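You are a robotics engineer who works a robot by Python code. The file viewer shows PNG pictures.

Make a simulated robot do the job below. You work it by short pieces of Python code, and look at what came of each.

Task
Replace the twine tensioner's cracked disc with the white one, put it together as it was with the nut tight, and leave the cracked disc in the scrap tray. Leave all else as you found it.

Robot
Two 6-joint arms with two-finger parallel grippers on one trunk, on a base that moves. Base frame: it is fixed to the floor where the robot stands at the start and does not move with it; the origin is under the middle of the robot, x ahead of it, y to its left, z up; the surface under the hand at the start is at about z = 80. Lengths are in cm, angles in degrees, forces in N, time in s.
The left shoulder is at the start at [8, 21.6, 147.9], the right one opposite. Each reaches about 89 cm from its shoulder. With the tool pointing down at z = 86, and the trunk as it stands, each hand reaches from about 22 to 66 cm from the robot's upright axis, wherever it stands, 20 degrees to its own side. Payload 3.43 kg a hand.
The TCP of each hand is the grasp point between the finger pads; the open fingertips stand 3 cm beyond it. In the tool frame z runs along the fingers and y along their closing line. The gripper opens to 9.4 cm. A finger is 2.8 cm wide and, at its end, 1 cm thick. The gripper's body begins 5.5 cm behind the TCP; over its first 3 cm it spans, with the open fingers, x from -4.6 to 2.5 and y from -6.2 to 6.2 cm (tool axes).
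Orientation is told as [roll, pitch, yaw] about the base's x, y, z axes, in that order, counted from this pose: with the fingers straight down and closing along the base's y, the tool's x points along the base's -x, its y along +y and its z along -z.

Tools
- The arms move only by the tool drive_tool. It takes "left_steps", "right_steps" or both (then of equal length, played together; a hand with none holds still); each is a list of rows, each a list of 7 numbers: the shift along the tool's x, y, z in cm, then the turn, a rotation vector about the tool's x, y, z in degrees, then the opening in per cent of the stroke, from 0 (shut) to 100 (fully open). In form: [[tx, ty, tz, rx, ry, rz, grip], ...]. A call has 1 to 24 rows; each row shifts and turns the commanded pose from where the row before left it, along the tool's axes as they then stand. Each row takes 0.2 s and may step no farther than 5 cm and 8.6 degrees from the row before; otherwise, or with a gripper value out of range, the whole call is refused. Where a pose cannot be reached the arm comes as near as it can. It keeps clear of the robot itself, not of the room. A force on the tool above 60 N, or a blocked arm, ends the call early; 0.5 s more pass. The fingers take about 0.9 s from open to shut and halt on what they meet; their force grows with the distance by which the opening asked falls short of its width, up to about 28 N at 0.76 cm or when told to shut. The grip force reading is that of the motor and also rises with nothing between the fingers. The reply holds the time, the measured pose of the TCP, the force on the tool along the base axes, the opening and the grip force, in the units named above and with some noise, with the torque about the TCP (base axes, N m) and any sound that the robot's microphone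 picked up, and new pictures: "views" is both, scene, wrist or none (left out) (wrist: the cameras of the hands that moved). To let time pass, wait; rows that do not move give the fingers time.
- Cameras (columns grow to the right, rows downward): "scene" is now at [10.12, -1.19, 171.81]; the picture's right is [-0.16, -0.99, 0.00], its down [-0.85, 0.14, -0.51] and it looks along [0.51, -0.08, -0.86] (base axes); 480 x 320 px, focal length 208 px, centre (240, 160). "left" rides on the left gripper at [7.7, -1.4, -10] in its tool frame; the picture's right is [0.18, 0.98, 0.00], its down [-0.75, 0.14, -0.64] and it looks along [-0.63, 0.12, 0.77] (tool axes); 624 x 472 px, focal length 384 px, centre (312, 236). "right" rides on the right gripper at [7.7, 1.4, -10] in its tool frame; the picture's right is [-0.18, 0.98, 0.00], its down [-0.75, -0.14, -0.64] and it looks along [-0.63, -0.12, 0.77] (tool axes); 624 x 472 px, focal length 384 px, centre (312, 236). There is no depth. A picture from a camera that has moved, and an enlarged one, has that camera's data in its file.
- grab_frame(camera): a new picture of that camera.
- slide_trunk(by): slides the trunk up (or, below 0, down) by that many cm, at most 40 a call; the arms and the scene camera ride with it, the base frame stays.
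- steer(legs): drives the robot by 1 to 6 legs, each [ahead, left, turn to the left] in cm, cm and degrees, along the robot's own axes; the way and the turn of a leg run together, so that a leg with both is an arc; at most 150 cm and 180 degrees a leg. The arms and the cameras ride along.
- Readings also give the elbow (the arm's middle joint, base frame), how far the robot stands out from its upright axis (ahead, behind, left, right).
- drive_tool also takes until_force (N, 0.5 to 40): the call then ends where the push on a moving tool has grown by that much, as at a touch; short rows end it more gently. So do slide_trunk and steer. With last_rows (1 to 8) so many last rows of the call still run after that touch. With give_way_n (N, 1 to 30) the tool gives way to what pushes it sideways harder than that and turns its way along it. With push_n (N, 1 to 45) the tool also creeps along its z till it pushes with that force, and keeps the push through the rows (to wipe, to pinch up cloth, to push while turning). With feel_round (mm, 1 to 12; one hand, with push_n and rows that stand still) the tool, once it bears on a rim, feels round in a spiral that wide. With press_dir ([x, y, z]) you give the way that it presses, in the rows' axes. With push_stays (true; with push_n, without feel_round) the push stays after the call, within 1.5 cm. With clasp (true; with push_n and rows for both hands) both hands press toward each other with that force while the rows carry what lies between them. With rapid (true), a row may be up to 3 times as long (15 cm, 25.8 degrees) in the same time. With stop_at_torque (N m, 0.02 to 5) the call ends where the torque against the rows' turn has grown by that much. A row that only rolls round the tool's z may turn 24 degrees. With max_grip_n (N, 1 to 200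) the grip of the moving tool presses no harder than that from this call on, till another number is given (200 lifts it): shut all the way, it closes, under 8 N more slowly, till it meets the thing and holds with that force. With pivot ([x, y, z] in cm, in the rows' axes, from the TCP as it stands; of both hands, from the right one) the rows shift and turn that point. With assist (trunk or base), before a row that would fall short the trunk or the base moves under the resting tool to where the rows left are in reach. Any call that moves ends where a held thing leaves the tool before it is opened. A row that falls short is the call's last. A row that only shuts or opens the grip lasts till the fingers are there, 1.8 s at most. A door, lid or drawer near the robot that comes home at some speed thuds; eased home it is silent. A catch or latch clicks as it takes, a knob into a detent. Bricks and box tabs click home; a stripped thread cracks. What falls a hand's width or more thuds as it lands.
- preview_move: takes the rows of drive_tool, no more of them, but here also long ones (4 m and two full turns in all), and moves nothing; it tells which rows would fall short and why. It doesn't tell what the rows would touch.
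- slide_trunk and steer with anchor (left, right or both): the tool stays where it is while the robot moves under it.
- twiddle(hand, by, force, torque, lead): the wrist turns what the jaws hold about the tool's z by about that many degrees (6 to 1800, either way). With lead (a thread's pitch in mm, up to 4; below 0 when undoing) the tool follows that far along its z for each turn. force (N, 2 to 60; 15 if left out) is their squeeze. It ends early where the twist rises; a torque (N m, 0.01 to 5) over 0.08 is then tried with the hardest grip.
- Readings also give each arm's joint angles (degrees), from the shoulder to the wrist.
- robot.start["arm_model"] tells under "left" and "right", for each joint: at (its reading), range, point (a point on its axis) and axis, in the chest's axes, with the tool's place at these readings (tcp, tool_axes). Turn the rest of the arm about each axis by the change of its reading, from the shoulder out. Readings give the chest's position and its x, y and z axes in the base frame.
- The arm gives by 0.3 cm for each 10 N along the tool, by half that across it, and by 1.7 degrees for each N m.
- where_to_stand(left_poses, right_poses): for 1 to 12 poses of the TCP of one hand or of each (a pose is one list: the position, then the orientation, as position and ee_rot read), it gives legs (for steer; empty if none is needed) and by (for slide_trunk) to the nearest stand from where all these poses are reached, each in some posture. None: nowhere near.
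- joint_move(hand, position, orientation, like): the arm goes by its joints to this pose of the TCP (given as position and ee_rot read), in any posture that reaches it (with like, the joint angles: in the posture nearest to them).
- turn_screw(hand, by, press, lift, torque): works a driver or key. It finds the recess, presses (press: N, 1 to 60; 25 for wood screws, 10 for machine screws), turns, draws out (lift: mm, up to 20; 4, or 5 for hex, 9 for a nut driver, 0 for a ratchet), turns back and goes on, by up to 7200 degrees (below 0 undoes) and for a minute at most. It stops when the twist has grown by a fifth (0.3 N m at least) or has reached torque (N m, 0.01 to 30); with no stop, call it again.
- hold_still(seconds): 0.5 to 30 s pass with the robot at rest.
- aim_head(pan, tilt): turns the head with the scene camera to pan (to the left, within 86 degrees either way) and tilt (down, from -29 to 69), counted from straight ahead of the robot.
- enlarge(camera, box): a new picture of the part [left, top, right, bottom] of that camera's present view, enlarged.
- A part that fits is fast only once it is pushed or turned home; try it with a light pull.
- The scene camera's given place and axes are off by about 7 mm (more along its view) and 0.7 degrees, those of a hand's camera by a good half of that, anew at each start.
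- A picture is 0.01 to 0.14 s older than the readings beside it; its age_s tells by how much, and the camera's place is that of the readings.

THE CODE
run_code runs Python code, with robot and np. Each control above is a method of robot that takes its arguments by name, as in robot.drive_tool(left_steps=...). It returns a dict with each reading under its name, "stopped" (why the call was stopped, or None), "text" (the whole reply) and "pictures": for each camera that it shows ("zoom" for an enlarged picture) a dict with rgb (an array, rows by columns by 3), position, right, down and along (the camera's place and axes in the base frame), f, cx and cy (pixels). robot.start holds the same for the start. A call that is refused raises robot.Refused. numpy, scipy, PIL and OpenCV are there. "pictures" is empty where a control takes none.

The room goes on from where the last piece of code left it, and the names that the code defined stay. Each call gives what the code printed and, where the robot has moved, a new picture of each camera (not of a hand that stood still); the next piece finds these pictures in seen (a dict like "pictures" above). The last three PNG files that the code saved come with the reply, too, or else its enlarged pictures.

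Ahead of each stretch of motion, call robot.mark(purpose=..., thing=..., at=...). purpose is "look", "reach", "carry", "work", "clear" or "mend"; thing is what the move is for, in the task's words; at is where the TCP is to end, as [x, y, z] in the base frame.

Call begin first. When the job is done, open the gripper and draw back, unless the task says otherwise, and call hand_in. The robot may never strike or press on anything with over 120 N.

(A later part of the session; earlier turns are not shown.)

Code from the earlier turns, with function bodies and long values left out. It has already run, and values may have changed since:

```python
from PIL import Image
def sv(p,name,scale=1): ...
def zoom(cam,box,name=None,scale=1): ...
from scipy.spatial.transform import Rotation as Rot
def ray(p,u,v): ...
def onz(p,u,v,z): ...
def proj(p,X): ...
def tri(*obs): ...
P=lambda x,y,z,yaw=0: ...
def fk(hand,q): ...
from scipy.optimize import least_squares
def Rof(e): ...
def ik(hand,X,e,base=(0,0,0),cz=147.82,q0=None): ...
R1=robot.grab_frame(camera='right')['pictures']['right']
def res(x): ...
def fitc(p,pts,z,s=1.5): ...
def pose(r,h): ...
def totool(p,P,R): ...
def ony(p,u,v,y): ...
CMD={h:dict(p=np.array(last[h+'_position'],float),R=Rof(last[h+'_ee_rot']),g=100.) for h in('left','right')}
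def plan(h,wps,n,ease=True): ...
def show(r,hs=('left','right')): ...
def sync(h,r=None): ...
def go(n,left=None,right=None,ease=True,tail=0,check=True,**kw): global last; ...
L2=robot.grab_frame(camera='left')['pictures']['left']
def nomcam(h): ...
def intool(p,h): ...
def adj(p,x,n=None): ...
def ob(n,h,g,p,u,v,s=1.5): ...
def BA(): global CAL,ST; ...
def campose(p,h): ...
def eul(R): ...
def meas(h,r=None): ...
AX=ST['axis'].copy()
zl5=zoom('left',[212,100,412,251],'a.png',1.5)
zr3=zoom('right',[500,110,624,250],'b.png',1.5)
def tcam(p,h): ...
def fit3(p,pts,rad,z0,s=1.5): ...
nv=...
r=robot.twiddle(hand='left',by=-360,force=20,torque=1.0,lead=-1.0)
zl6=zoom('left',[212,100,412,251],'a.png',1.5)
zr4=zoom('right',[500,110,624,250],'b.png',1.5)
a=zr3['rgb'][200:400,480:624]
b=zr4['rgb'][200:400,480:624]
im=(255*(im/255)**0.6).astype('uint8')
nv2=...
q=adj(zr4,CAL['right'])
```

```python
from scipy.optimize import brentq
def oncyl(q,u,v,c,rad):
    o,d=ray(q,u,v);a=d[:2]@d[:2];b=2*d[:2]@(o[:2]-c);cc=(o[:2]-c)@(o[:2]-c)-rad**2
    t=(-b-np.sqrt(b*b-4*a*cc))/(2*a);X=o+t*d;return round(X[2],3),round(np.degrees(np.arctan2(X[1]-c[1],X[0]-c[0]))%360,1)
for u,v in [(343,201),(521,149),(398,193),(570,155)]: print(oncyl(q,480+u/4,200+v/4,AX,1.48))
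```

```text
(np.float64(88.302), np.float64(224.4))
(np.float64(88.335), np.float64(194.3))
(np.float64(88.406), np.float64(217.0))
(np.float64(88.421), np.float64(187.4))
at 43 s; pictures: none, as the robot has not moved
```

```python
import time;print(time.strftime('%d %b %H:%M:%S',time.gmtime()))
robot.mark(purpose='work',thing="twine tensioner's nut",at=[AX[0],AX[1],91.8])
r=robot.twiddle(hand='left',by=-1800,force=15,lead=-1.0);last=r
show(r,['left'])
zl7=zoom('left',[212,100,412,251],'a.png',1.5);zr5=zoom('right',[500,110,624,250],'b.png',1.5)
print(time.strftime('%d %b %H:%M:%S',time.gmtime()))
```

```text
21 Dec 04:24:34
t 114.0 stopped: None
  left [54.16, -17.79, 91.57] [-0.6, 1.1, 98.4] F [-0.6, -0.9, -0.4] T [0.01, 0.04, 0.0] open 4.23 gf 0.0 q [-52.1, 23.2, 0.0, 66.4, 0.0, -88.4, 150.5]
  chest [15.54, 0.01, 147.88] ['fingers rolled: -1000.0', 'strokes: 7']
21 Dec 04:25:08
at 114 s; pictures: scene, left, a.png, b.png
```

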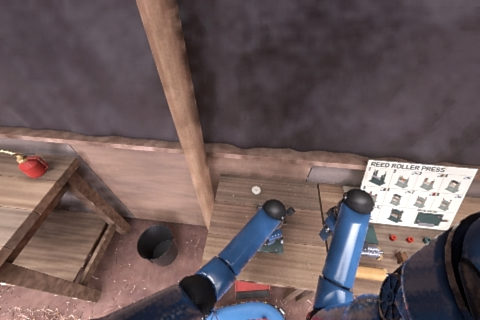

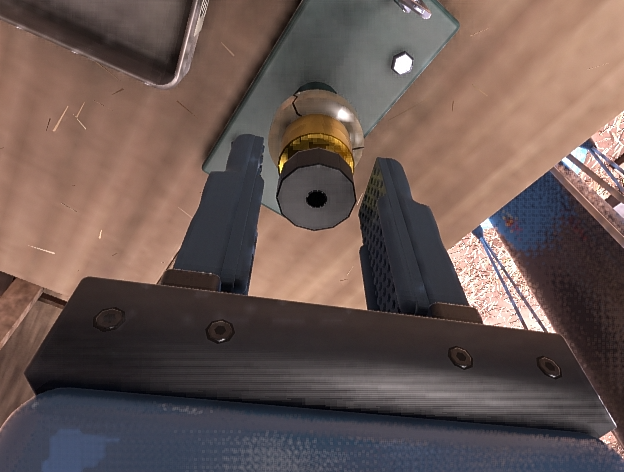

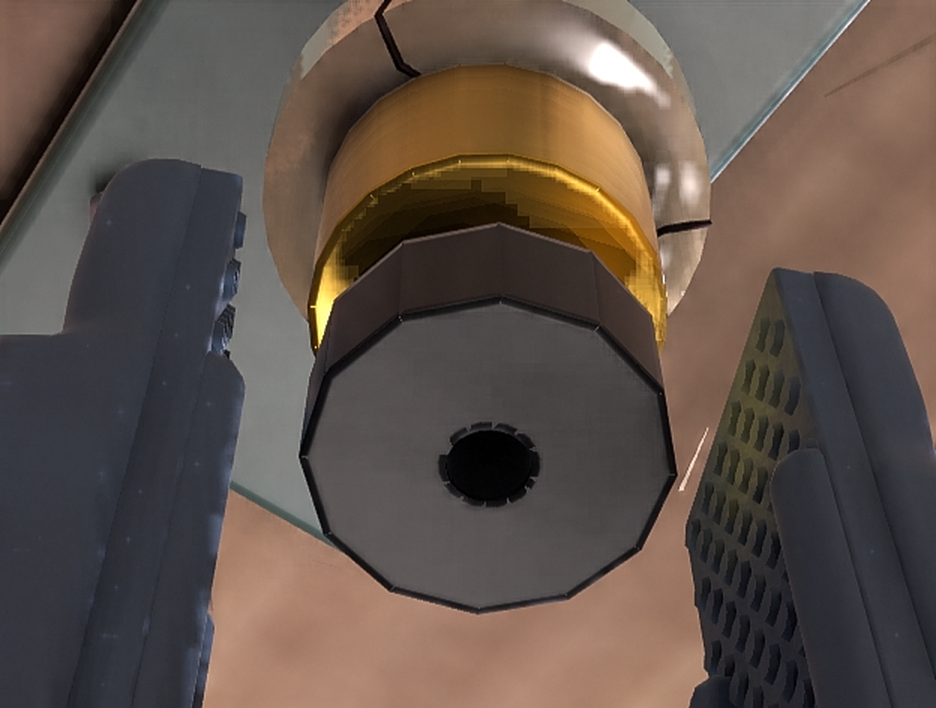

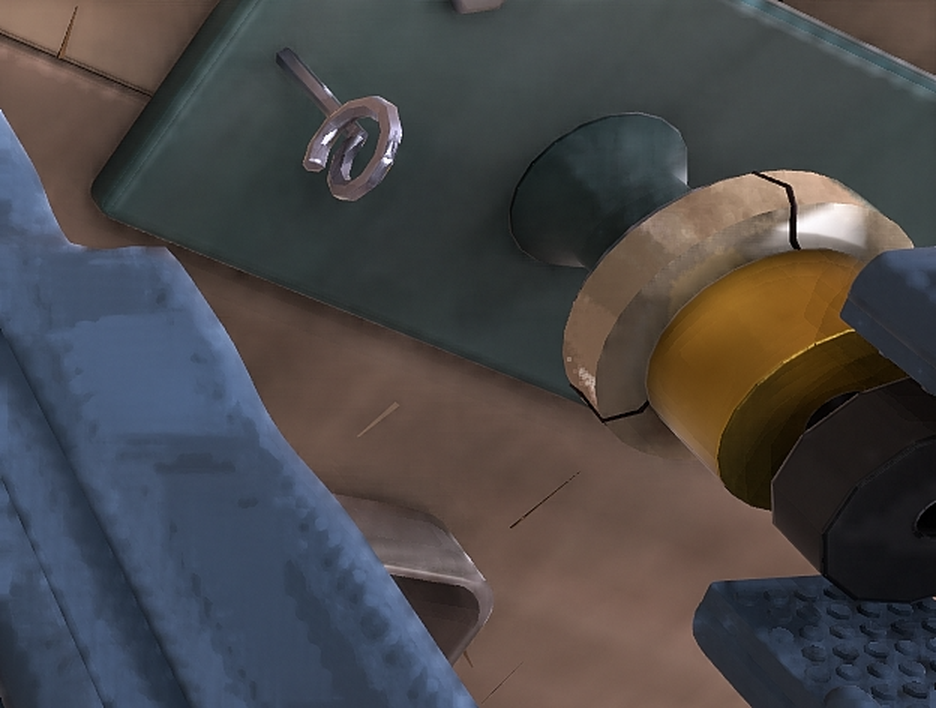

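```python
nv3=[(500,296),(599,326),(663,393),(677,474),(642,548),(568,598),(478,612),(392,589),(326,536),(301,457),(331,375),(399,315)]
def vang(p,pts,c):
    V=np.array([onz(p,u/1.5,v/1.5,c[2])[:2]-c[:2] for u,v in pts]);ang=np.arctan2(V[:,1],V[:,0])
    return np.degrees(np.angle(np.mean(np.exp(1j*ang*12))))/12
cb=fit3(adj(zl7,CAL['left']),nv3,1.49,89.8)[0];va=vang(adj(zl7,CAL['left']),nv3,cb)
print('tool',fit3(tcam(zl7,'left'),nv3,1.49,1.7),'base',cb,va)
P_,R_=meas('left');print(P_,eul(R_),'tip',P_+R_[:,2]*2.3)
```

```text
tool (array([-0.09,  0.07,  1.68]), np.float64(0.011)) base [ 53.99 -17.67  89.55] -13.976123675720887
[ 54.12 -17.78  91.44] [-0.52  1.09 98.37] tip [ 54.15 -17.82  89.14]
at 114 s; pictures: none, as the robot has not moved
```

```python
def rollback(h,p,yaw,g,n=8):
    """upright and centre in the first row, then pure rolls"""
    global last
    P_,R_=meas(h);y0=eul(R_)[2];R1_=Rof((0,0,y0))
    rows=[[float(x) for x in np.r_[R_.T@(np.array(p)-P_),Rot.from_matrix(R_.T@R1_).as_rotvec(degrees=True),g]]]
    d=-(yaw-y0);n=max(n,int(abs(d)/22)+1)
    rows+=[[0,0,0,0,0,d/n,g]]*n
    last=robot.drive_tool(**{h+'_steps':rows});CMD[h]=dict(p=np.array(p,float),R=Rof((0,0,yaw)),g=g);show(last,[h])
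rollback('left',(54.13,-17.84,91.42),-59,45)
r=robot.twiddle(hand='left',by=-1800,force=15,lead=-1.0);last=r
show(r,['left'])
zl8=zoom('left',[212,100,412,251],'a.png',1.5);zr6=zoom('right',[500,110,624,250],'b.png',1.5)
```

```text
t 116.2 stopped: None
  left [53.99, -17.87, 91.55] [-0.1, -0.1, -59.0] F [0.4, -0.1, 0.0] T [0.04, -0.04, 0.02] open 4.23 gf 0.0 q [-52.2, 24.0, 0.0, 65.2, 0.1, -89.0, -6.8]
  chest [15.53, 0.0, 147.88] ["left joints allow a turn about the tool's z of: [160.0, -170.0]"]
t 150.4 stopped: it has come off its thread and is still held
  left [54.08, -17.95, 92.19] [0.2, -0.2, 90.9] F [-0.3, 0.2, 0.2] T [0.01, 0.01, 0.0] open 2.96 gf 12.5 q [-52.2, 24.2, 0.0, 66.0, 0.0, -90.4, 143.1]
  chest [15.54, -0.01, 147.88] ['fingers rolled: -510.0', 'strokes: 4', 'stopped: it has come off its thread and is still held']
at 150 s; pictures: scene, left, a.png, b.png
```

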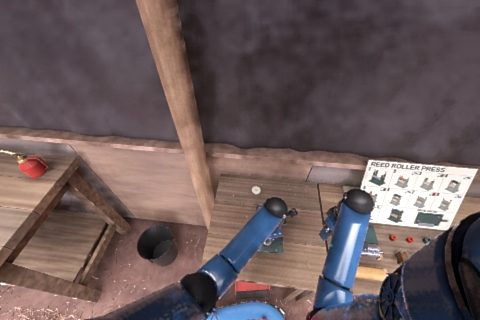

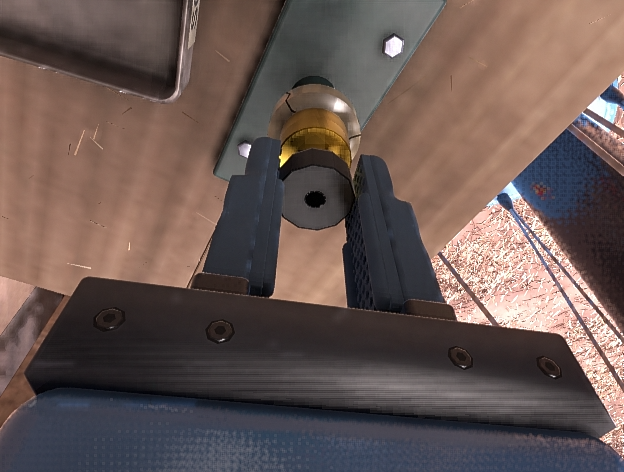

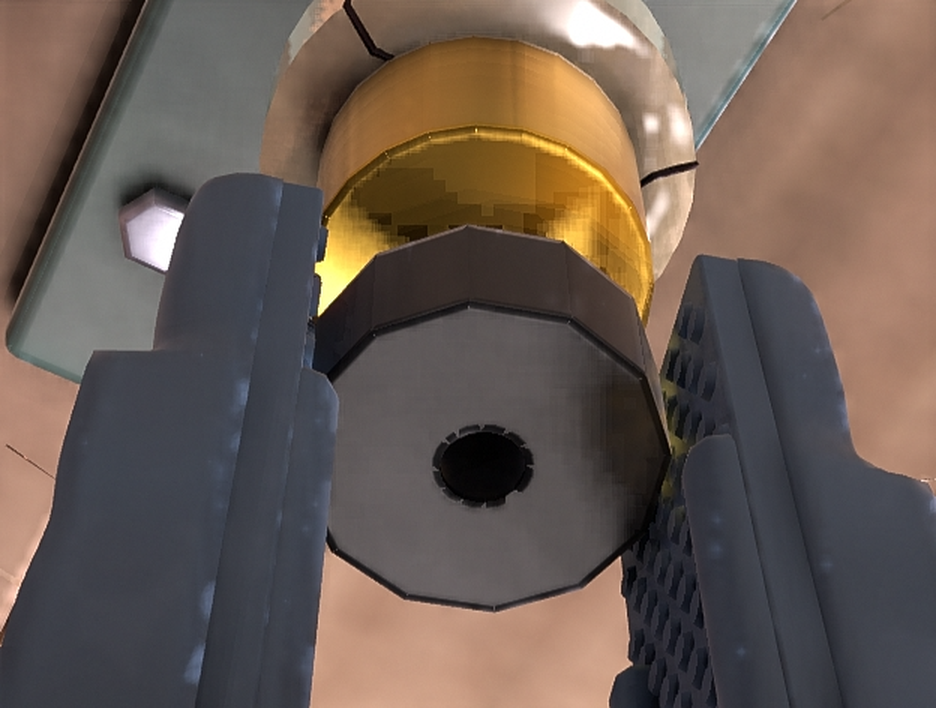

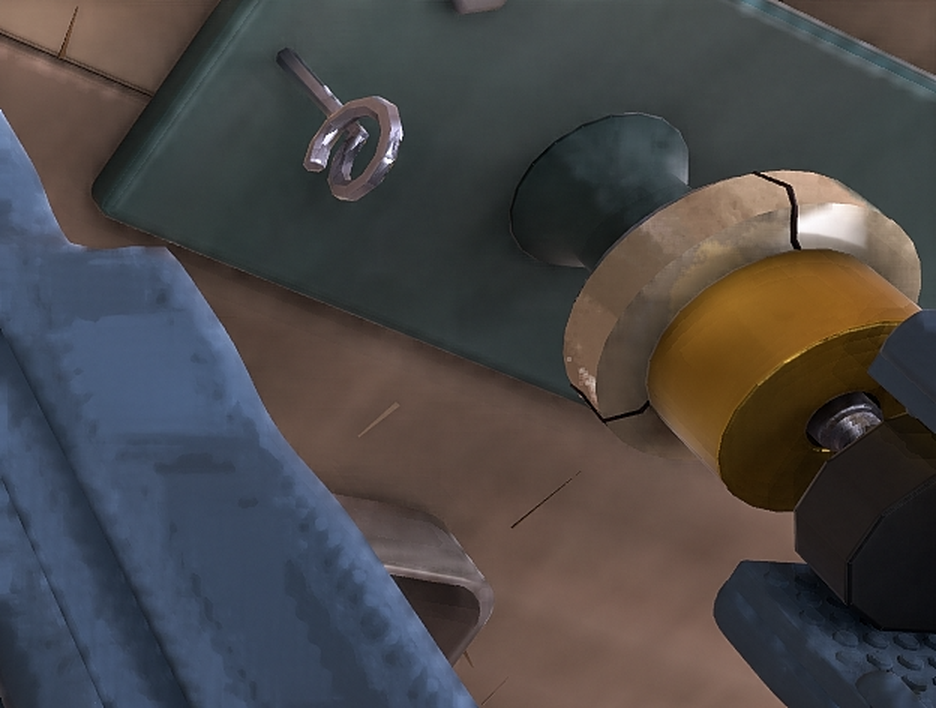

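```python
NUT_P,NUT_R=meas('left');print('nut off pose',NUT_P,eul(NUT_R));nut_pic=zl8
nv4=[(468,304),(570,319),(645,380),(670,455),(646,535),(582,591),(494,610),(403,596),(329,548),(373,333)]
print('nut in tool',fit3(tcam(zl8,'left'),nv4,1.49,1.7))
def go(n,left=None,right=None,ease=True,tail=0,check=True,delay={},**kw):
    global last
    a={};new={}
    for h,w in(('left',left),('right',right)):
        if w is not None:
            d=delay.get(h,0);rows,new[h]=plan(h,w,n-d,ease)
            a[h+'_steps']=[[0,0,0,0,0,0,CMD[h]['g']]]*d+rows+[[0,0,0,0,0,0,rows[-1][6]]]*tail
    if check:
        pv=robot.preview_move(**a)
        if check=='only' or not pv['text'].startswith('every row is in reach'): print('PREVIEW (not moved):',pv['text']);return
    r=robot.drive_tool(**a,**kw);last=r
    for h in new:
        CMD[h]=new[h]
        if r['stopped']: sync(h,r)
    show(r,list(new));return r
CMD['left']=dict(p=NUT_P.copy(),R=NUT_R.copy(),g=0.)
robot.mark(purpose='carry',thing="twine tensioner's nut (held aside)",at=[52,6,99.5])
r=go(16,left=[(NUT_P+[0,0,1.5],None,0),(NUT_P+[0,0,3],None,0),((53.6,-11,98),None,0),((52,6,99.5),(0,0,90),0)],
     right=[((53,-22,97.5),None,None),((54.2,-17.85,95.0),(0,0,15),52)],delay={'right':6},max_grip_n=15)
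zr7=zoom('right',[212,40,412,191],'a.png',1.5);zl9=zoom('left',[212,100,412,251],'b.png',1.5)
```

```text
nut off pose [ 54.04 -17.92  92.18] [ 0.2  -0.17 90.85]
nut in tool (array([-0.22,  0.05,  1.83]), np.float64(0.013))
t 154.1 stopped: None
  left [51.92, 5.97, 99.44] [0.2, 0.0, 90.3] F [0.5, 0.1, 0.1] T [0.01, 0.02, 0.0] open 2.96 gf 13.3 q [-28.7, -3.2, 0.0, 115.4, 0.1, -112.3, 119.1]
  right [54.08, -17.89, 94.99] [0.3, 0.1, 15.1] F [0.7, -0.6, -0.6] T [-0.02, -0.01, 0.02] open 4.9 gf 0.1 q [-6.7, -7.2, 0.0, 111.2, 0.3, -104.1, -8.3]
  chest [15.52, -0.02, 147.88] ["left joints allow a turn about the tool's z of: [290.0, -50.0]", "right joints allow a turn about the tool's z of: [180.0, -160.0]"]
at 154 s; pictures: scene, right, left, a.png, b.png
```

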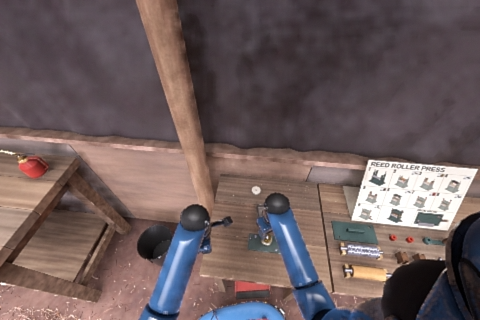

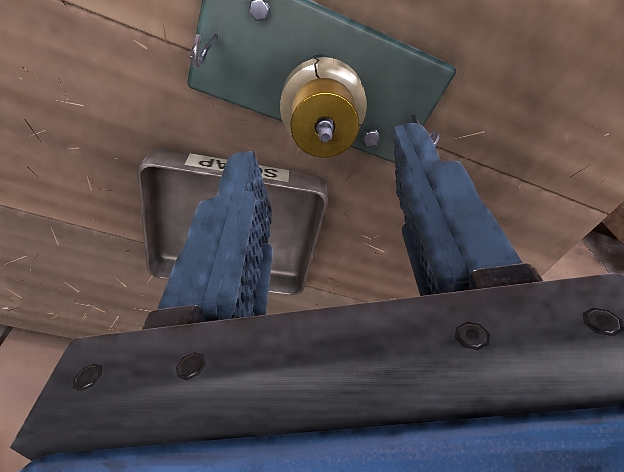

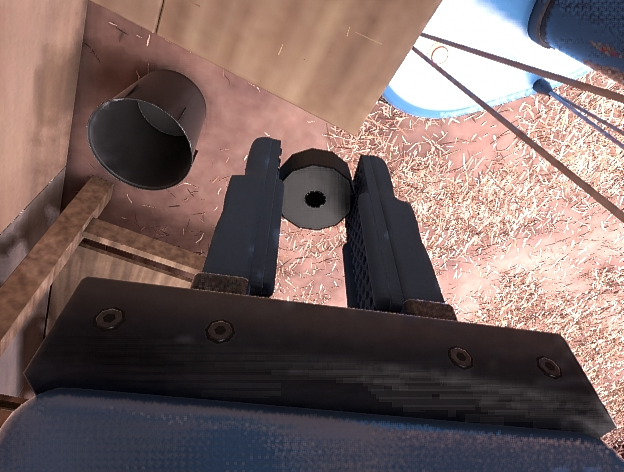

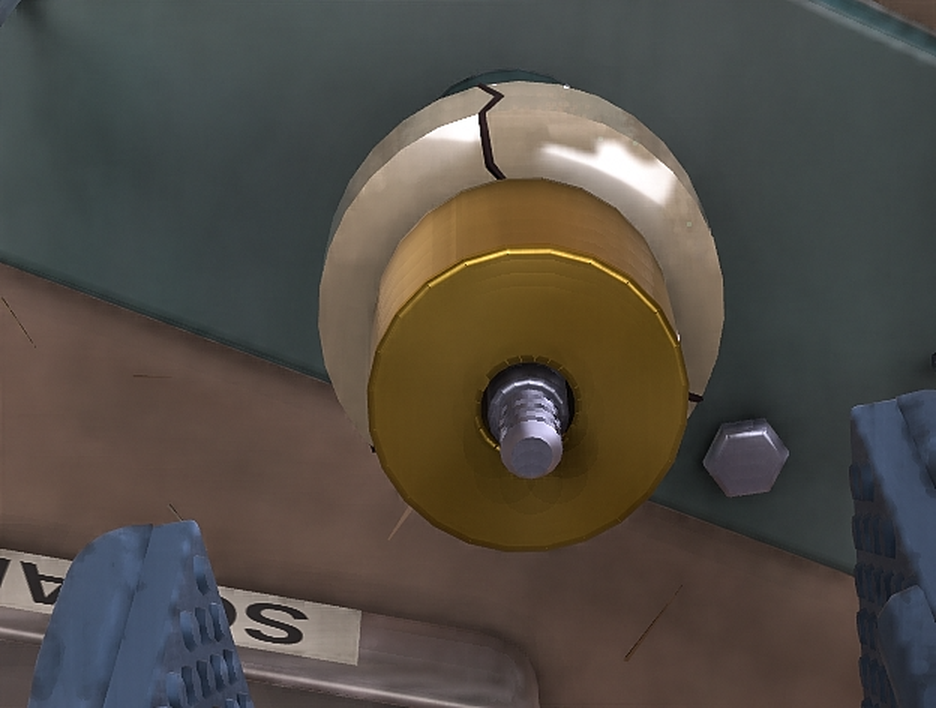

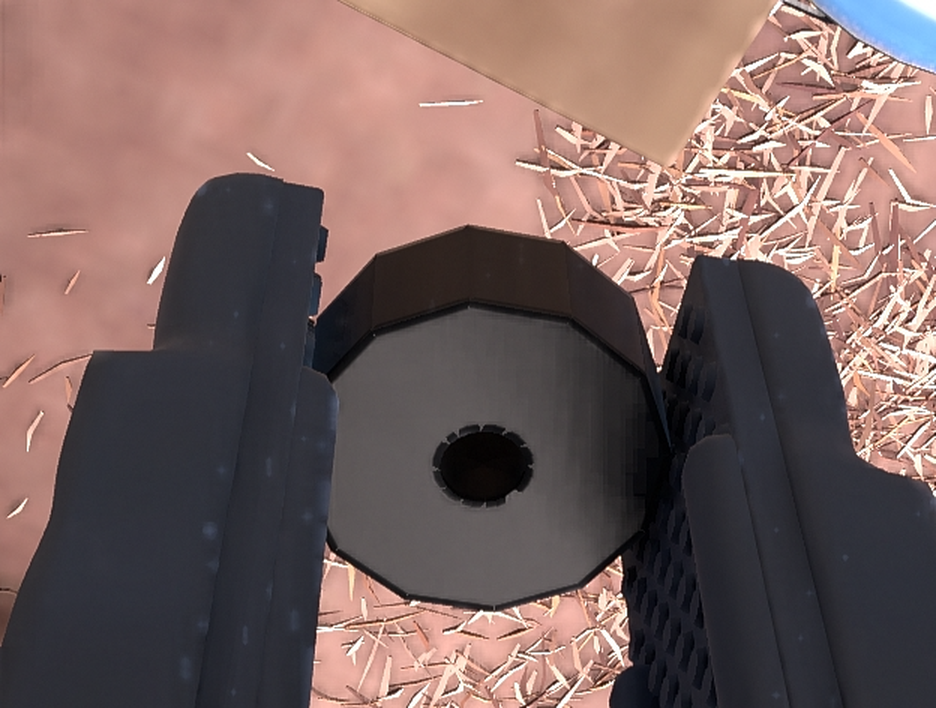

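```python
q=adj(zr7,CAL['right'])
ct=[(540,250),(581,258),(619,275),(652,303),(676,339),(688,380),(686,425),(670,470),(640,508),(598,535),(550,549),(500,548),(452,533),(410,504),(381,463),(369,415),(372,370),(391,327),(420,292),(457,267),(497,253)]
print('collar top',fit3(q,ct,1.575,87.5),fitc(q,ct,87.47))
print('collar hole',fitc(q,[(483,408),(490,382),(508,367),(530,363),(555,370),(571,390),(574,412),(566,432),(490,435)],87.40))
print('collar chamfer',fitc(q,[(476,408),(484,378),(505,360),(530,355),(558,364),(576,387),(580,412),(484,436),(497,450)],87.47))
for nm,u,v in [('tip',532,456),('shoulder',529,406)]:
    print(nm,[onz(q,u/1.5,v/1.5,z) for z in (88,88.2,89,89.2)])
print('tip r',fitc(q,[(500,447),(508,428),(530,419),(555,428),(563,447),(556,468),(532,478),(508,468)],89.0))
print('shoulder r',fitc(q,[(490,410),(497,390),(513,378),(535,376),(557,386),(568,407)],88.15))
print('boltL',onz(q,745/1.5,462/1.5,80.86),'cBin',onz(q,501/1.5,179/1.5,85.48))
P_,R_=meas('right');print(P_,eul(R_),campose(zr7,'right')[0])
```

```text
collar top (array([ 54.24, -17.78,  87.44]), np.float64(0.012)) (array([ 54.23, -17.78,   1.57]), np.float64(0.012))
collar hole (array([ 54.25, -17.78,   0.46]), np.float64(0.006))
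collar chamfer (array([ 54.21, -17.79,   0.53]), np.float64(0.009))
tip [array([ 54.48, -17.74,  88.  ]), array([ 54.39, -17.75,  88.2 ]), array([ 54.01, -17.82,  89.  ]), array([ 53.92, -17.83,  89.2 ])]
shoulder [array([ 53.97, -17.82,  88.  ]), array([ 53.88, -17.83,  88.2 ]), array([ 53.54, -17.89,  89.  ]), array([ 53.45, -17.91,  89.2 ])]
tip r (array([ 53.94, -17.83,   0.29]), np.float64(0.004))
shoulder r (array([ 53.97, -17.83,   0.37]), np.float64(0.004))
boltL [ 57.65 -14.17  80.86] cBin [ 52.67 -18.16  85.48]
[ 54.1  -17.86  94.9 ] [ 0.27  0.12 15.14] [ 54.11 -17.82  94.81]
at 154 s; pictures: none, as the robot has not moved
```

```python
CMD['right']['p'],CMD['right']['R']=meas('right')
robot.mark(purpose='reach',thing="tensioner's brass collar",at=[54.22,-17.79,88.9])
r=go(7,right=[((54.22,-17.79,91.5),(0,0,15),48),((54.22,-17.79,88.9),None,48)])
def grip(h,g,n=1,**kw):
    global last
    last=robot.drive_tool(**{h+'_steps':[[0,0,0,0,0,0,g]]*n},**kw);CMD[h]['g']=g;show(last,[h]);return last
r=grip('right',0,3,max_grip_n=15)
COL_P,COL_R=meas('right');print(COL_P,eul(COL_R))
zr8=zoom('right',[222,90,422,241],'a.png',1.5)
```

```text
t 156.7 stopped: None
  right [54.32, -17.79, 89.12] [-0.2, 0.3, 14.7] F [0.8, 0.5, -0.4] T [-0.02, 0.01, -0.03] open 4.54 gf 0.1 q [-7.2, -7.2, 0.0, 100.6, -0.2, -93.4, -7.6]
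  chest [15.54, 0.01, 147.88] ["right joints allow a turn about the tool's z of: [180.0, -160.0]"]
t 158.2 stopped: None
  right [54.36, -17.8, 89.07] [-0.1, 0.3, 14.7] F [-0.1, 1.1, -0.1] T [0.04, -0.02, -0.02] open 3.07 gf 13.0 q [-7.1, -7.1, 0.0, 100.4, -0.1, -93.4, -7.6]
  chest [15.53, 0.01, 147.88] ["right joints allow a turn about the tool's z of: [180.0, -160.0]"]
[ 54.29 -17.78  88.97] [-0.14  0.28 14.73]
at 158 s; pictures: scene, right, a.png
```

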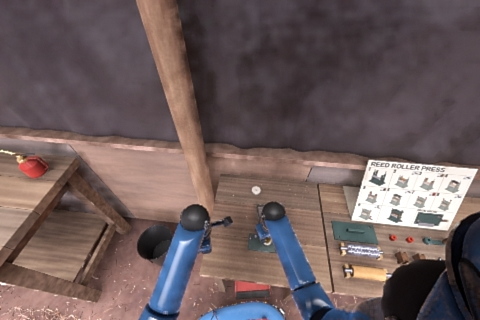

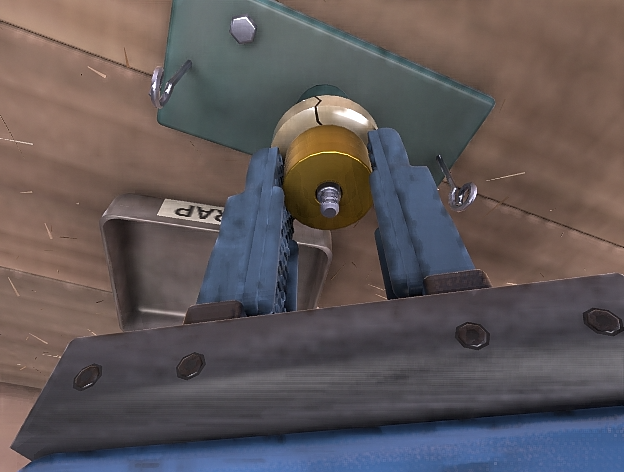

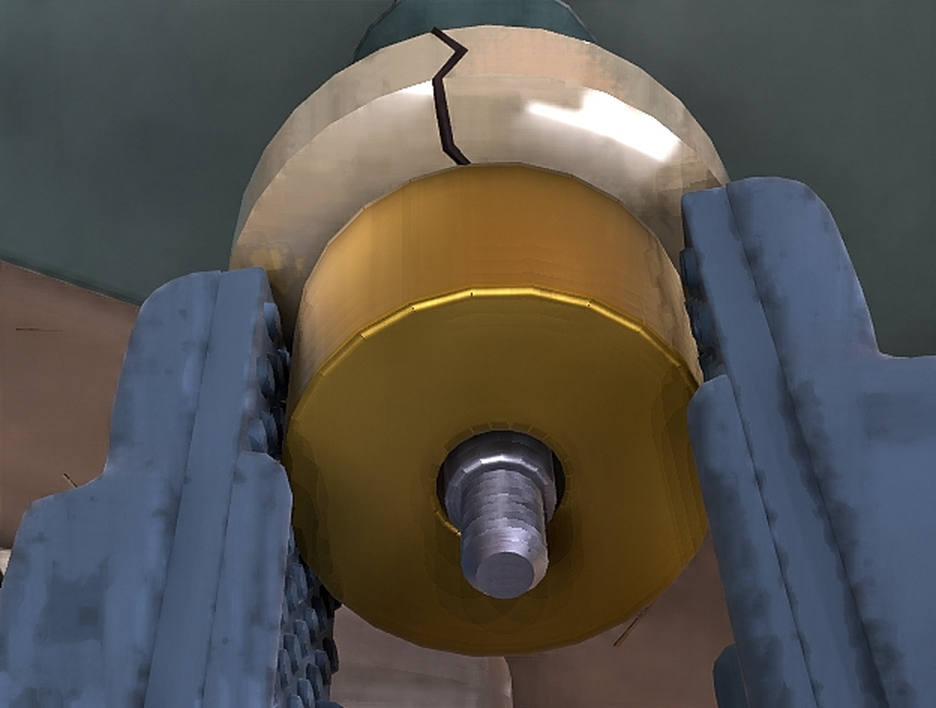

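```python
CMD['right']['p'],CMD['right']['R']=COL_P.copy(),COL_R.copy()
SPOT=np.array([50.3,-31.5])
robot.mark(purpose='carry',thing="tensioner's brass collar",at=[SPOT[0],SPOT[1],83.1])
r=go(18,right=[(COL_P+[0,0,2],None,0),(COL_P+[0,0,4.0],None,0),(COL_P+[-0.4,-1.5,5.0],None,0),((SPOT[0]+.7,SPOT[1]+2.5,92.0),(0,0,15),0),((SPOT[0],SPOT[1],88),None,0),((SPOT[0],SPOT[1],84.3),None,0)])
zr9=zoom('right',[222,90,422,241],'a.png',1.5)
zs5=zoom('scene',[240,215,300,265],'b.png',2)
```

```text
t 162.2 stopped: None
  right [50.38, -31.5, 84.24] [0.0, -0.1, 15.3] F [0.0, 0.6, -0.4] T [0.03, 0.02, 0.0] open 3.07 gf 13.4 q [20.3, -9.9, 0.0, 94.3, 0.0, -84.4, -35.6]
  chest [15.55, -0.01, 147.88] ["right joints allow a turn about the tool's z of: [200.0, -130.0]"]
at 162 s; pictures: scene, right, a.png, b.png
```

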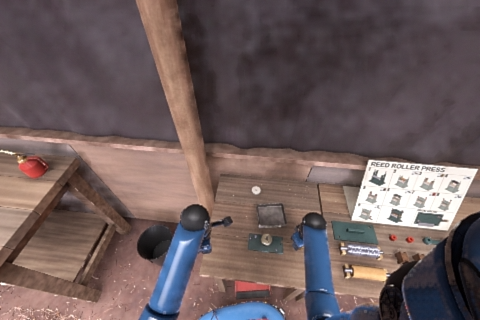

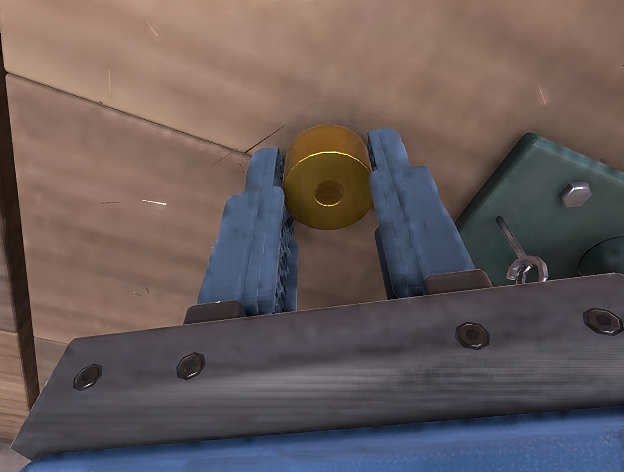

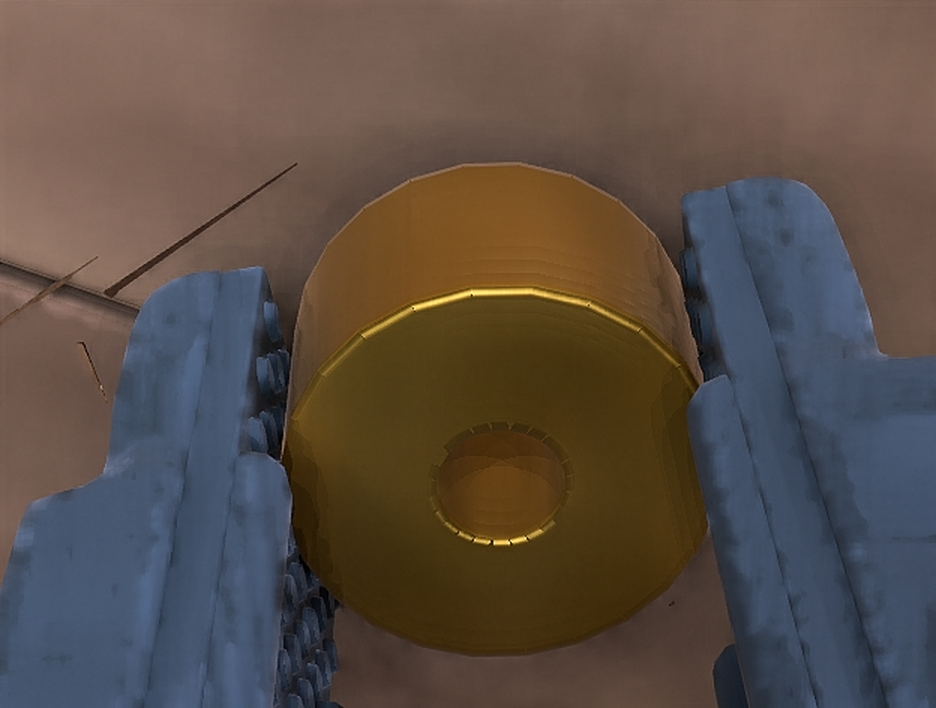

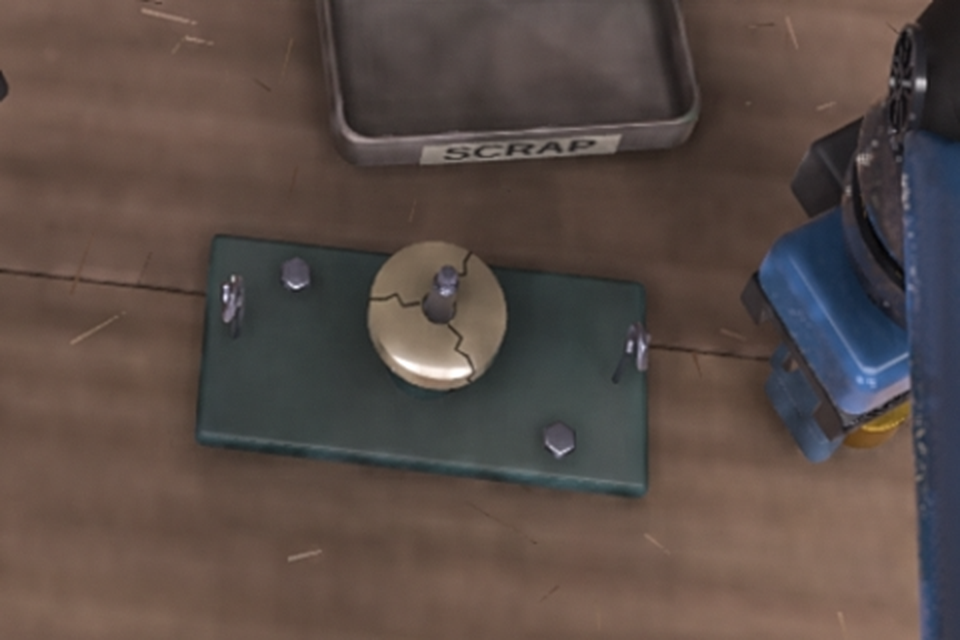

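```python
r=go(10,right=[((SPOT[0],SPOT[1],82.5),None,0)],ease=False,until_force=2.5)
SPOT_P,SPOT_R=meas('right');print(SPOT_P,eul(SPOT_R))
zr10=zoom('right',[222,90,422,241],'a.png',1.5)
```

```text
t 164.3 stopped: stopped in row 8 (right hand): the force on the tool changed by as much as was asked; the commanded pose now lies on the row's line, as far along as the tool got
  right [50.41, -31.51, 83.11] [0.0, -0.5, 15.2] F [0.4, -0.2, -0.8] T [-0.04, 0.02, 0.02] open 3.07 gf 13.7 q [20.4, -9.9, 0.0, 92.4, 0.2, -82.0, -35.7]
  chest [15.56, -0.04, 147.88] ["right joints allow a turn about the tool's z of: [200.0, -130.0]", "stopped in row 8 (right hand): the force on the tool changed by as much as was asked; the commanded pose now lies on the row's line, as far along as the tool got"]
[ 50.41 -31.4   83.11] [-0.07 -0.44 15.29]
at 164 s; pictures: scene, right, a.png
```

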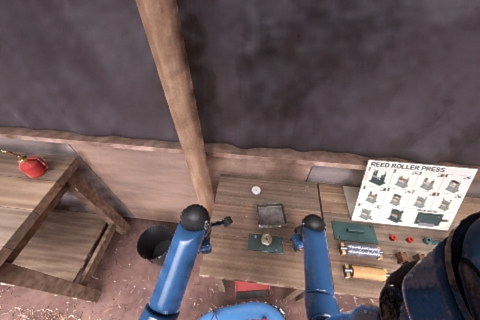

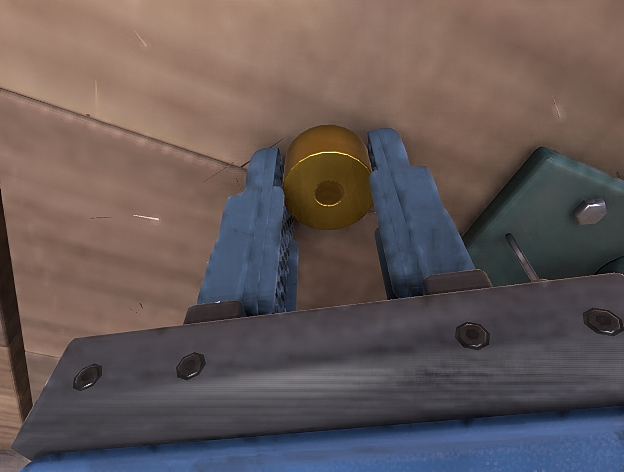

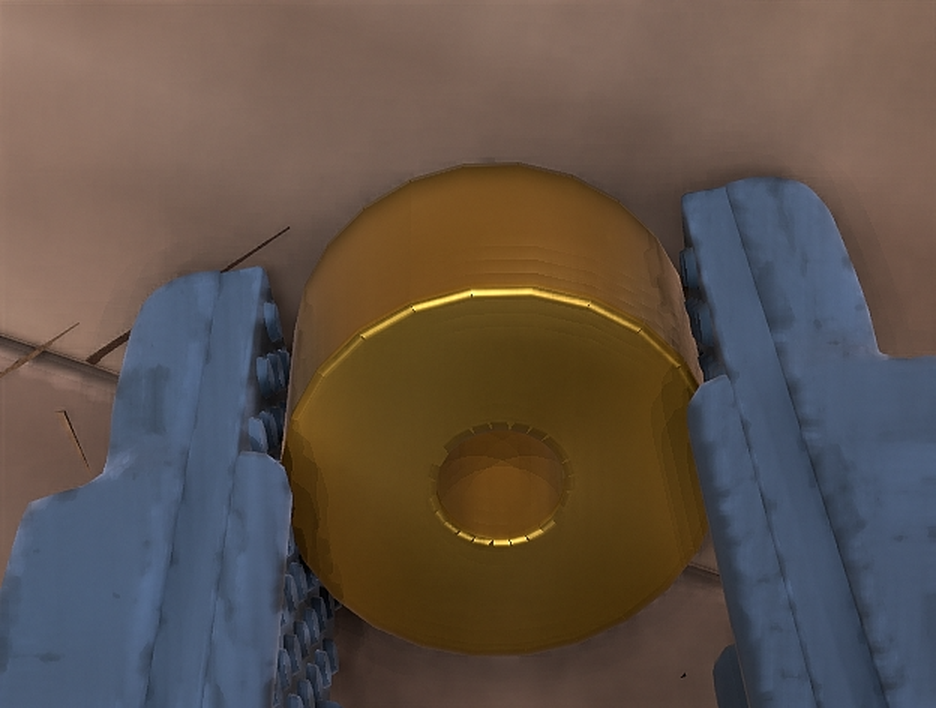

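```python
robot.mark(purpose='clear',thing="tensioner's brass collar",at=[SPOT_P[0],SPOT_P[1],88])
r=grip('right',60)
CMD['right']['p'],CMD['right']['R']=meas('right')
zr11=zoom('right',[222,90,422,241])
robot.mark(purpose='reach',thing='cracked disc',at=[54.23,-17.79,87.4])
r=go(20,right=[(SPOT_P+[0,0,3],None,60),((51,-29.5,91),(0,0,15),60),((52.5,-24,93.2),None,60),((54.0,-18.6,92.8),None,60),((54.23,-17.79,90.5),None,60),((54.23,-17.79,87.45),None,60)])
print(meas('right')[0])
zr12=zoom('right',[222,90,422,241],'a.png',1.5)
```

```text
t 165.2 stopped: None
  right [50.42, -31.51, 83.09] [0.0, -0.5, 15.2] F [-0.5, 0.0, 0.3] T [0.02, -0.01, 0.02] open 5.65 gf 0.1 q [20.4, -9.8, 0.0, 92.2, 0.2, -81.9, -35.7]
  chest [15.53, 0.0, 147.88] ["right joints allow a turn about the tool's z of: [200.0, -130.0]"]
t 169.6 stopped: None
  right [54.07, -18.0, 87.4] [0.0, 0.0, 14.8] F [0.2, -0.2, -0.7] T [0.0, 0.06, -0.02] open 5.65 gf 0.0 q [-6.7, -7.5, 0.0, 97.9, 0.0, -90.4, -8.1]
  chest [15.53, 0.0, 147.88] ["right joints allow a turn about the tool's z of: [180.0, -160.0]"]
[ 54.03 -17.92  87.33]
at 170 s; pictures: scene, right, a.png
```

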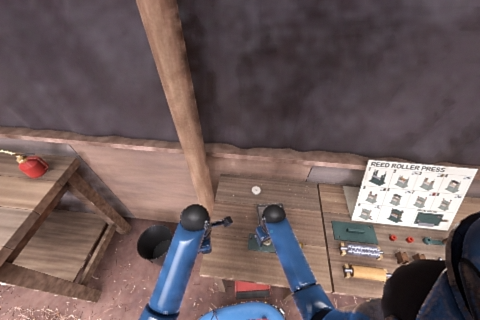

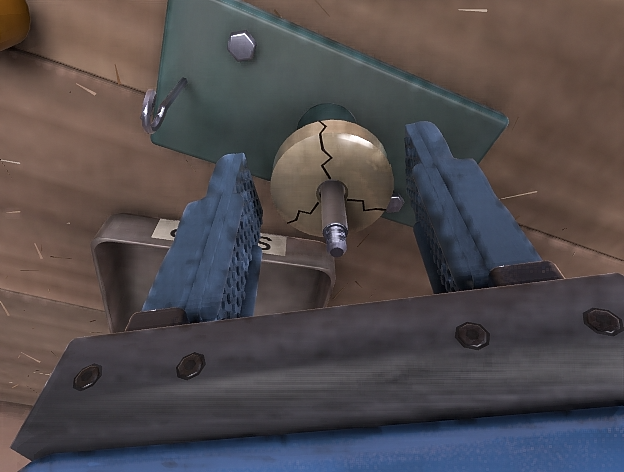

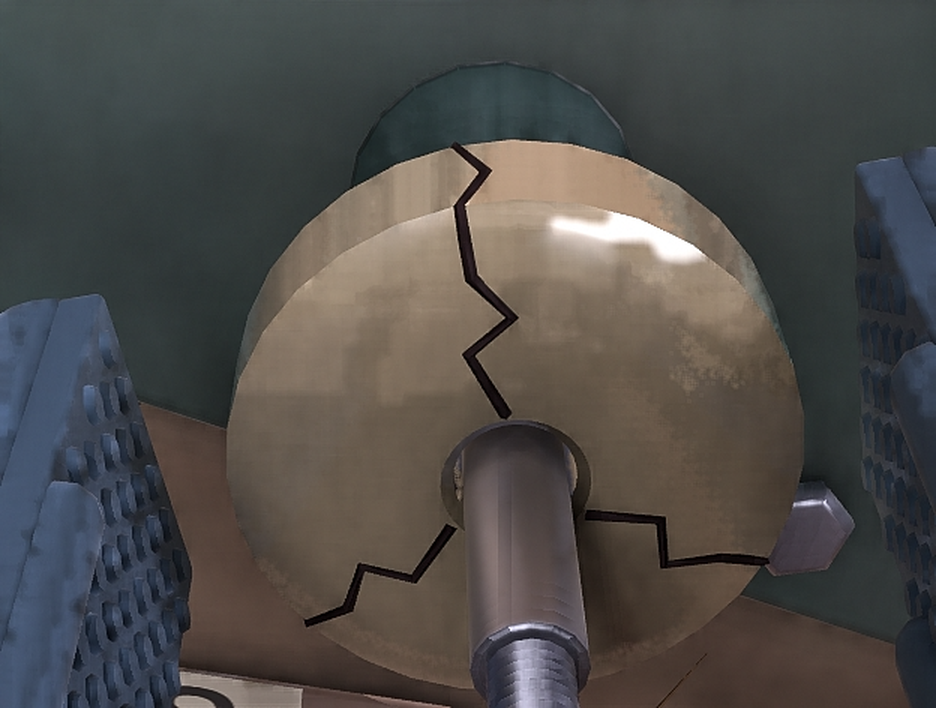

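```python
dt=[(458,206),(530,200),(600,208),(670,234),(730,273),(775,325),(800,390),(803,460),(770,560),(720,618),(650,665),(420,675),(350,648),(306,620),(260,565),(230,490),(228,420),(247,355),(290,297),(350,248),(400,222)]
t=tcam(zr12,'right');ct_,_=fit3(t,dt,2.19,2.1);print('tool',ct_,_,'base',fit3(adj(zr12,CAL['right']),dt,2.19,85.3))
hc=[(441,487),(450,452),(475,430),(515,419),(555,428),(582,450),(592,480),(585,512),(455,522)]
print('hole tool',fitc(t,hc,ct_[2]))
P_,R_=meas('right');print(P_+R_@ct_)
```

```text
tool [-0.14  0.1   1.97] 0.02 base (array([ 54.1 , -17.72,  85.29]), np.float64(0.02))
hole tool (array([-0.28,  0.08,  0.58]), np.float64(0.007))
[ 54.14 -17.79  85.36]
at 170 s; pictures: none, as the robot has not moved
```

```python
last=robot.drive_tool(right_steps=[[-0.17,0.09,0,0,0,0,54],[0,0,0,0,0,0,0],[0,0,0,0,0,0,0],[0,0,0,0,0,0,0]],max_grip_n=15);show(last,['right']);CMD['right']['g']=0
DISC_P,DISC_R=meas('right');print(DISC_P,eul(DISC_R))
zr13=zoom('right',[222,90,422,241],'a.png',1.5)
zr13b=zoom('right',[90,190,350,330],'b.png',1.5)
q=adj(robot.grab_frame(camera='right')['pictures']['right'],CAL['right'])
q1=adj(R1,CAL['right']);q2=adj(L2,CAL['left'])
for z in (81.5,82):
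    print('tray',z,[onz(q1,u,v,z) for u,v in[(388,160),(385,255)]],[onz(q2,u,v,z) for u,v in[(130,137),(303,180),(124,245),(270,276)]])
```

```text
t 171.2 stopped: None
  right [54.32, -17.82, 87.49] [0.0, 0.0, 14.8] F [1.1, -0.3, 1.0] T [0.03, 0.01, -0.02] open 4.01 gf 14.0 q [-7.0, -7.1, 0.0, 97.6, 0.0, -90.5, -7.8]
  chest [15.52, 0.01, 147.88] ["right joints allow a turn about the tool's z of: [180.0, -160.0]"]
[ 54.29 -17.79  87.46] [ 0.05  0.02 14.84]
tray 81.5 [array([ 59.88, -29.54,  81.5 ]), array([ 70.65, -30.45,  81.5 ])] [array([ 60.35, -29.05,  81.5 ]), array([ 61.53, -16.68,  81.5 ]), array([ 70.8 , -30.67,  81.5 ]), array([ 72.27, -17.88,  81.5 ])]
tray 82 [array([ 59.59, -29.6 ,  82.  ]), array([ 70.17, -30.49,  82.  ])] [array([ 60.07, -28.85,  82.  ]), array([ 61.22, -16.72,  82.  ]), array([ 70.31, -30.43,  82.  ]), array([ 71.75, -17.91,  82.  ])]
at 171 s; pictures: scene, right, a.png, b.png
```

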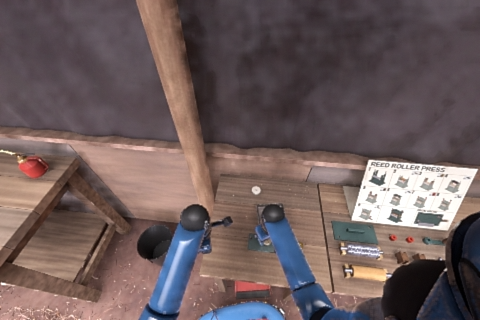

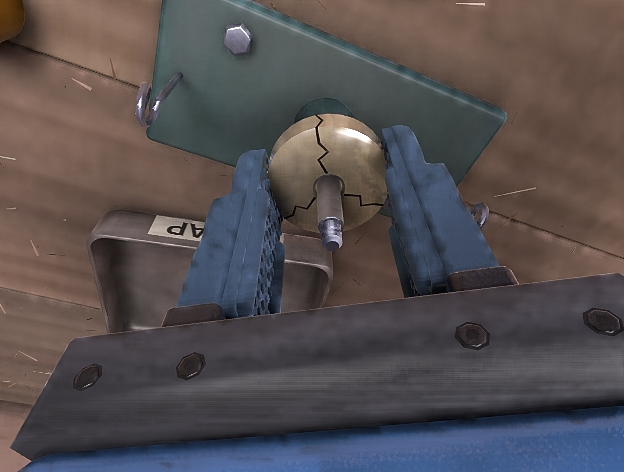

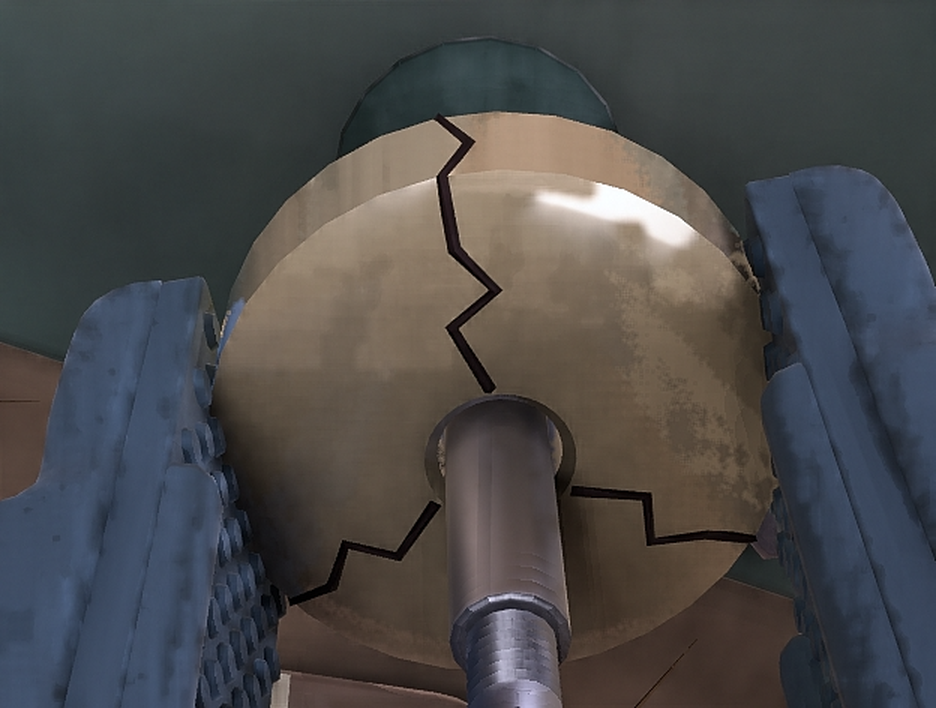

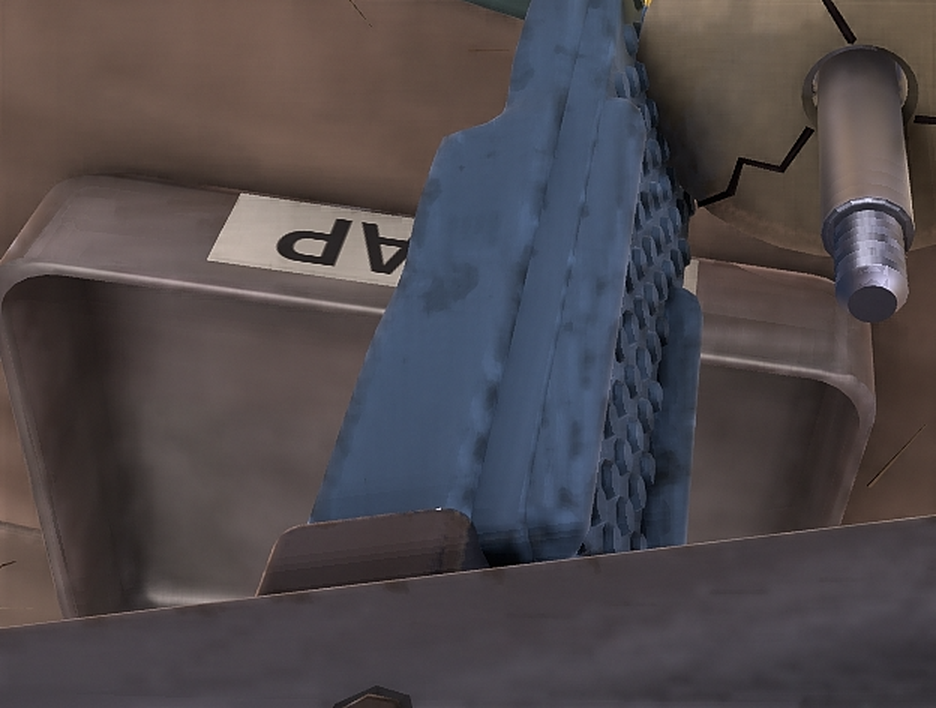

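```python
CMD['right']['p'],CMD['right']['R']=DISC_P.copy(),DISC_R.copy()
TR=np.array([66.0,-23.5])
robot.mark(purpose='carry',thing='cracked disc',at=[TR[0],TR[1],83.0])
r=go(20,right=[(DISC_P+[0,0,2.5],None,0),(DISC_P+[0,0,5.0],None,0),(DISC_P+[1.5,-0.7,5.9],None,0),((TR[0]-3,TR[1]+1.3,92.0),(0,0,8),0),((TR[0],TR[1],88),(0,0,5),0),((TR[0],TR[1],84.3),None,0)])
zs6=zoom('scene',[240,195,300,260],'b.png',2)
```

```text
t 175.6 stopped: None
  right [66.09, -23.44, 84.31] [0.1, 0.2, 5.0] F [0.8, 0.3, -0.5] T [0.0, -0.01, -0.03] open 4.01 gf 13.3 q [2.7, 13.0, 0.0, 68.3, 0.0, -81.5, -7.6]
  chest [15.54, 0.0, 147.88] ["right joints allow a turn about the tool's z of: [180.0, -160.0]"]
at 176 s; pictures: scene, right, b.png
```

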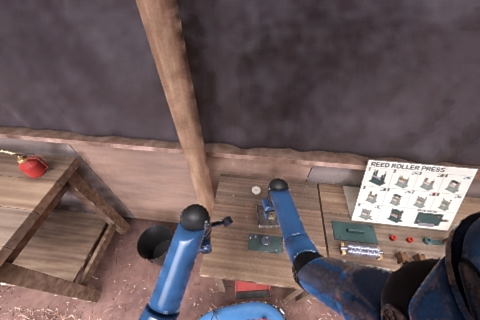

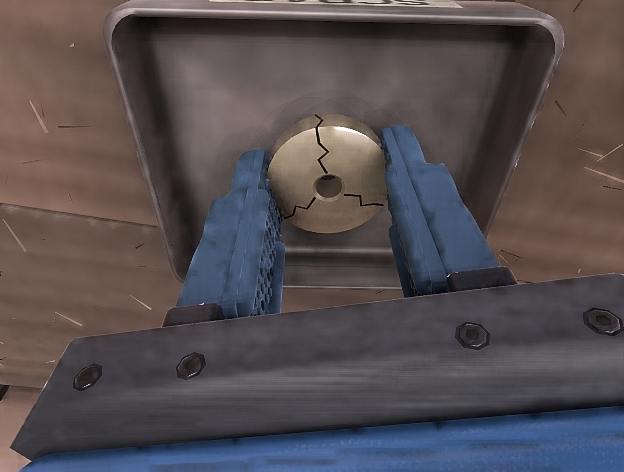

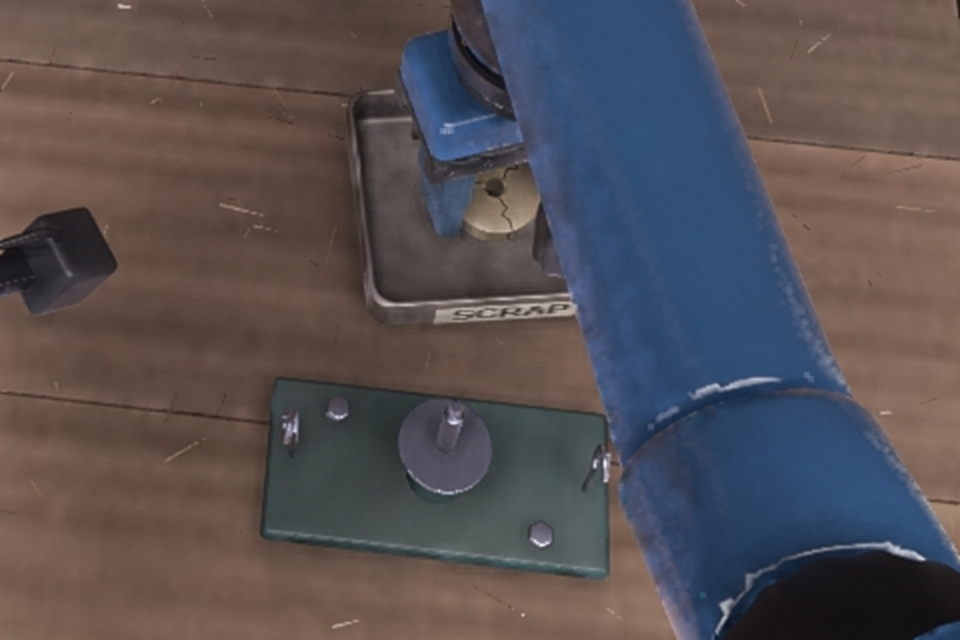

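```python
zr14=zoom('right',[222,90,422,241],'a.png',1.5)
r=go(12,right=[((TR[0],TR[1],82.2),None,0)],ease=False,until_force=2.5)
TRAY_P,_=meas('right');print(TRAY_P)
```

```text
t 177.7 stopped: stopped in row 8 (right hand): the force on the tool changed by as much as was asked; the commanded pose now lies on the row's line, as far along as the tool got
  right [66.08, -23.6, 83.36] [0.1, 0.2, 5.0] F [1.1, 0.2, -0.2] T [0.01, -0.01, 0.04] open 4.01 gf 13.8 q [2.6, 13.5, 0.0, 65.7, 0.0, -79.5, -7.6]
  chest [15.74, -0.01, 147.82] ["right joints allow a turn about the tool's z of: [180.0, -160.0]", "stopped in row 8 (right hand): the force on the tool changed by as much as was asked; the commanded pose now lies on the row's line, as far along as the tool got"]
[ 66.07 -23.58  83.3 ]
at 178 s; pictures: scene, right, a.png
```

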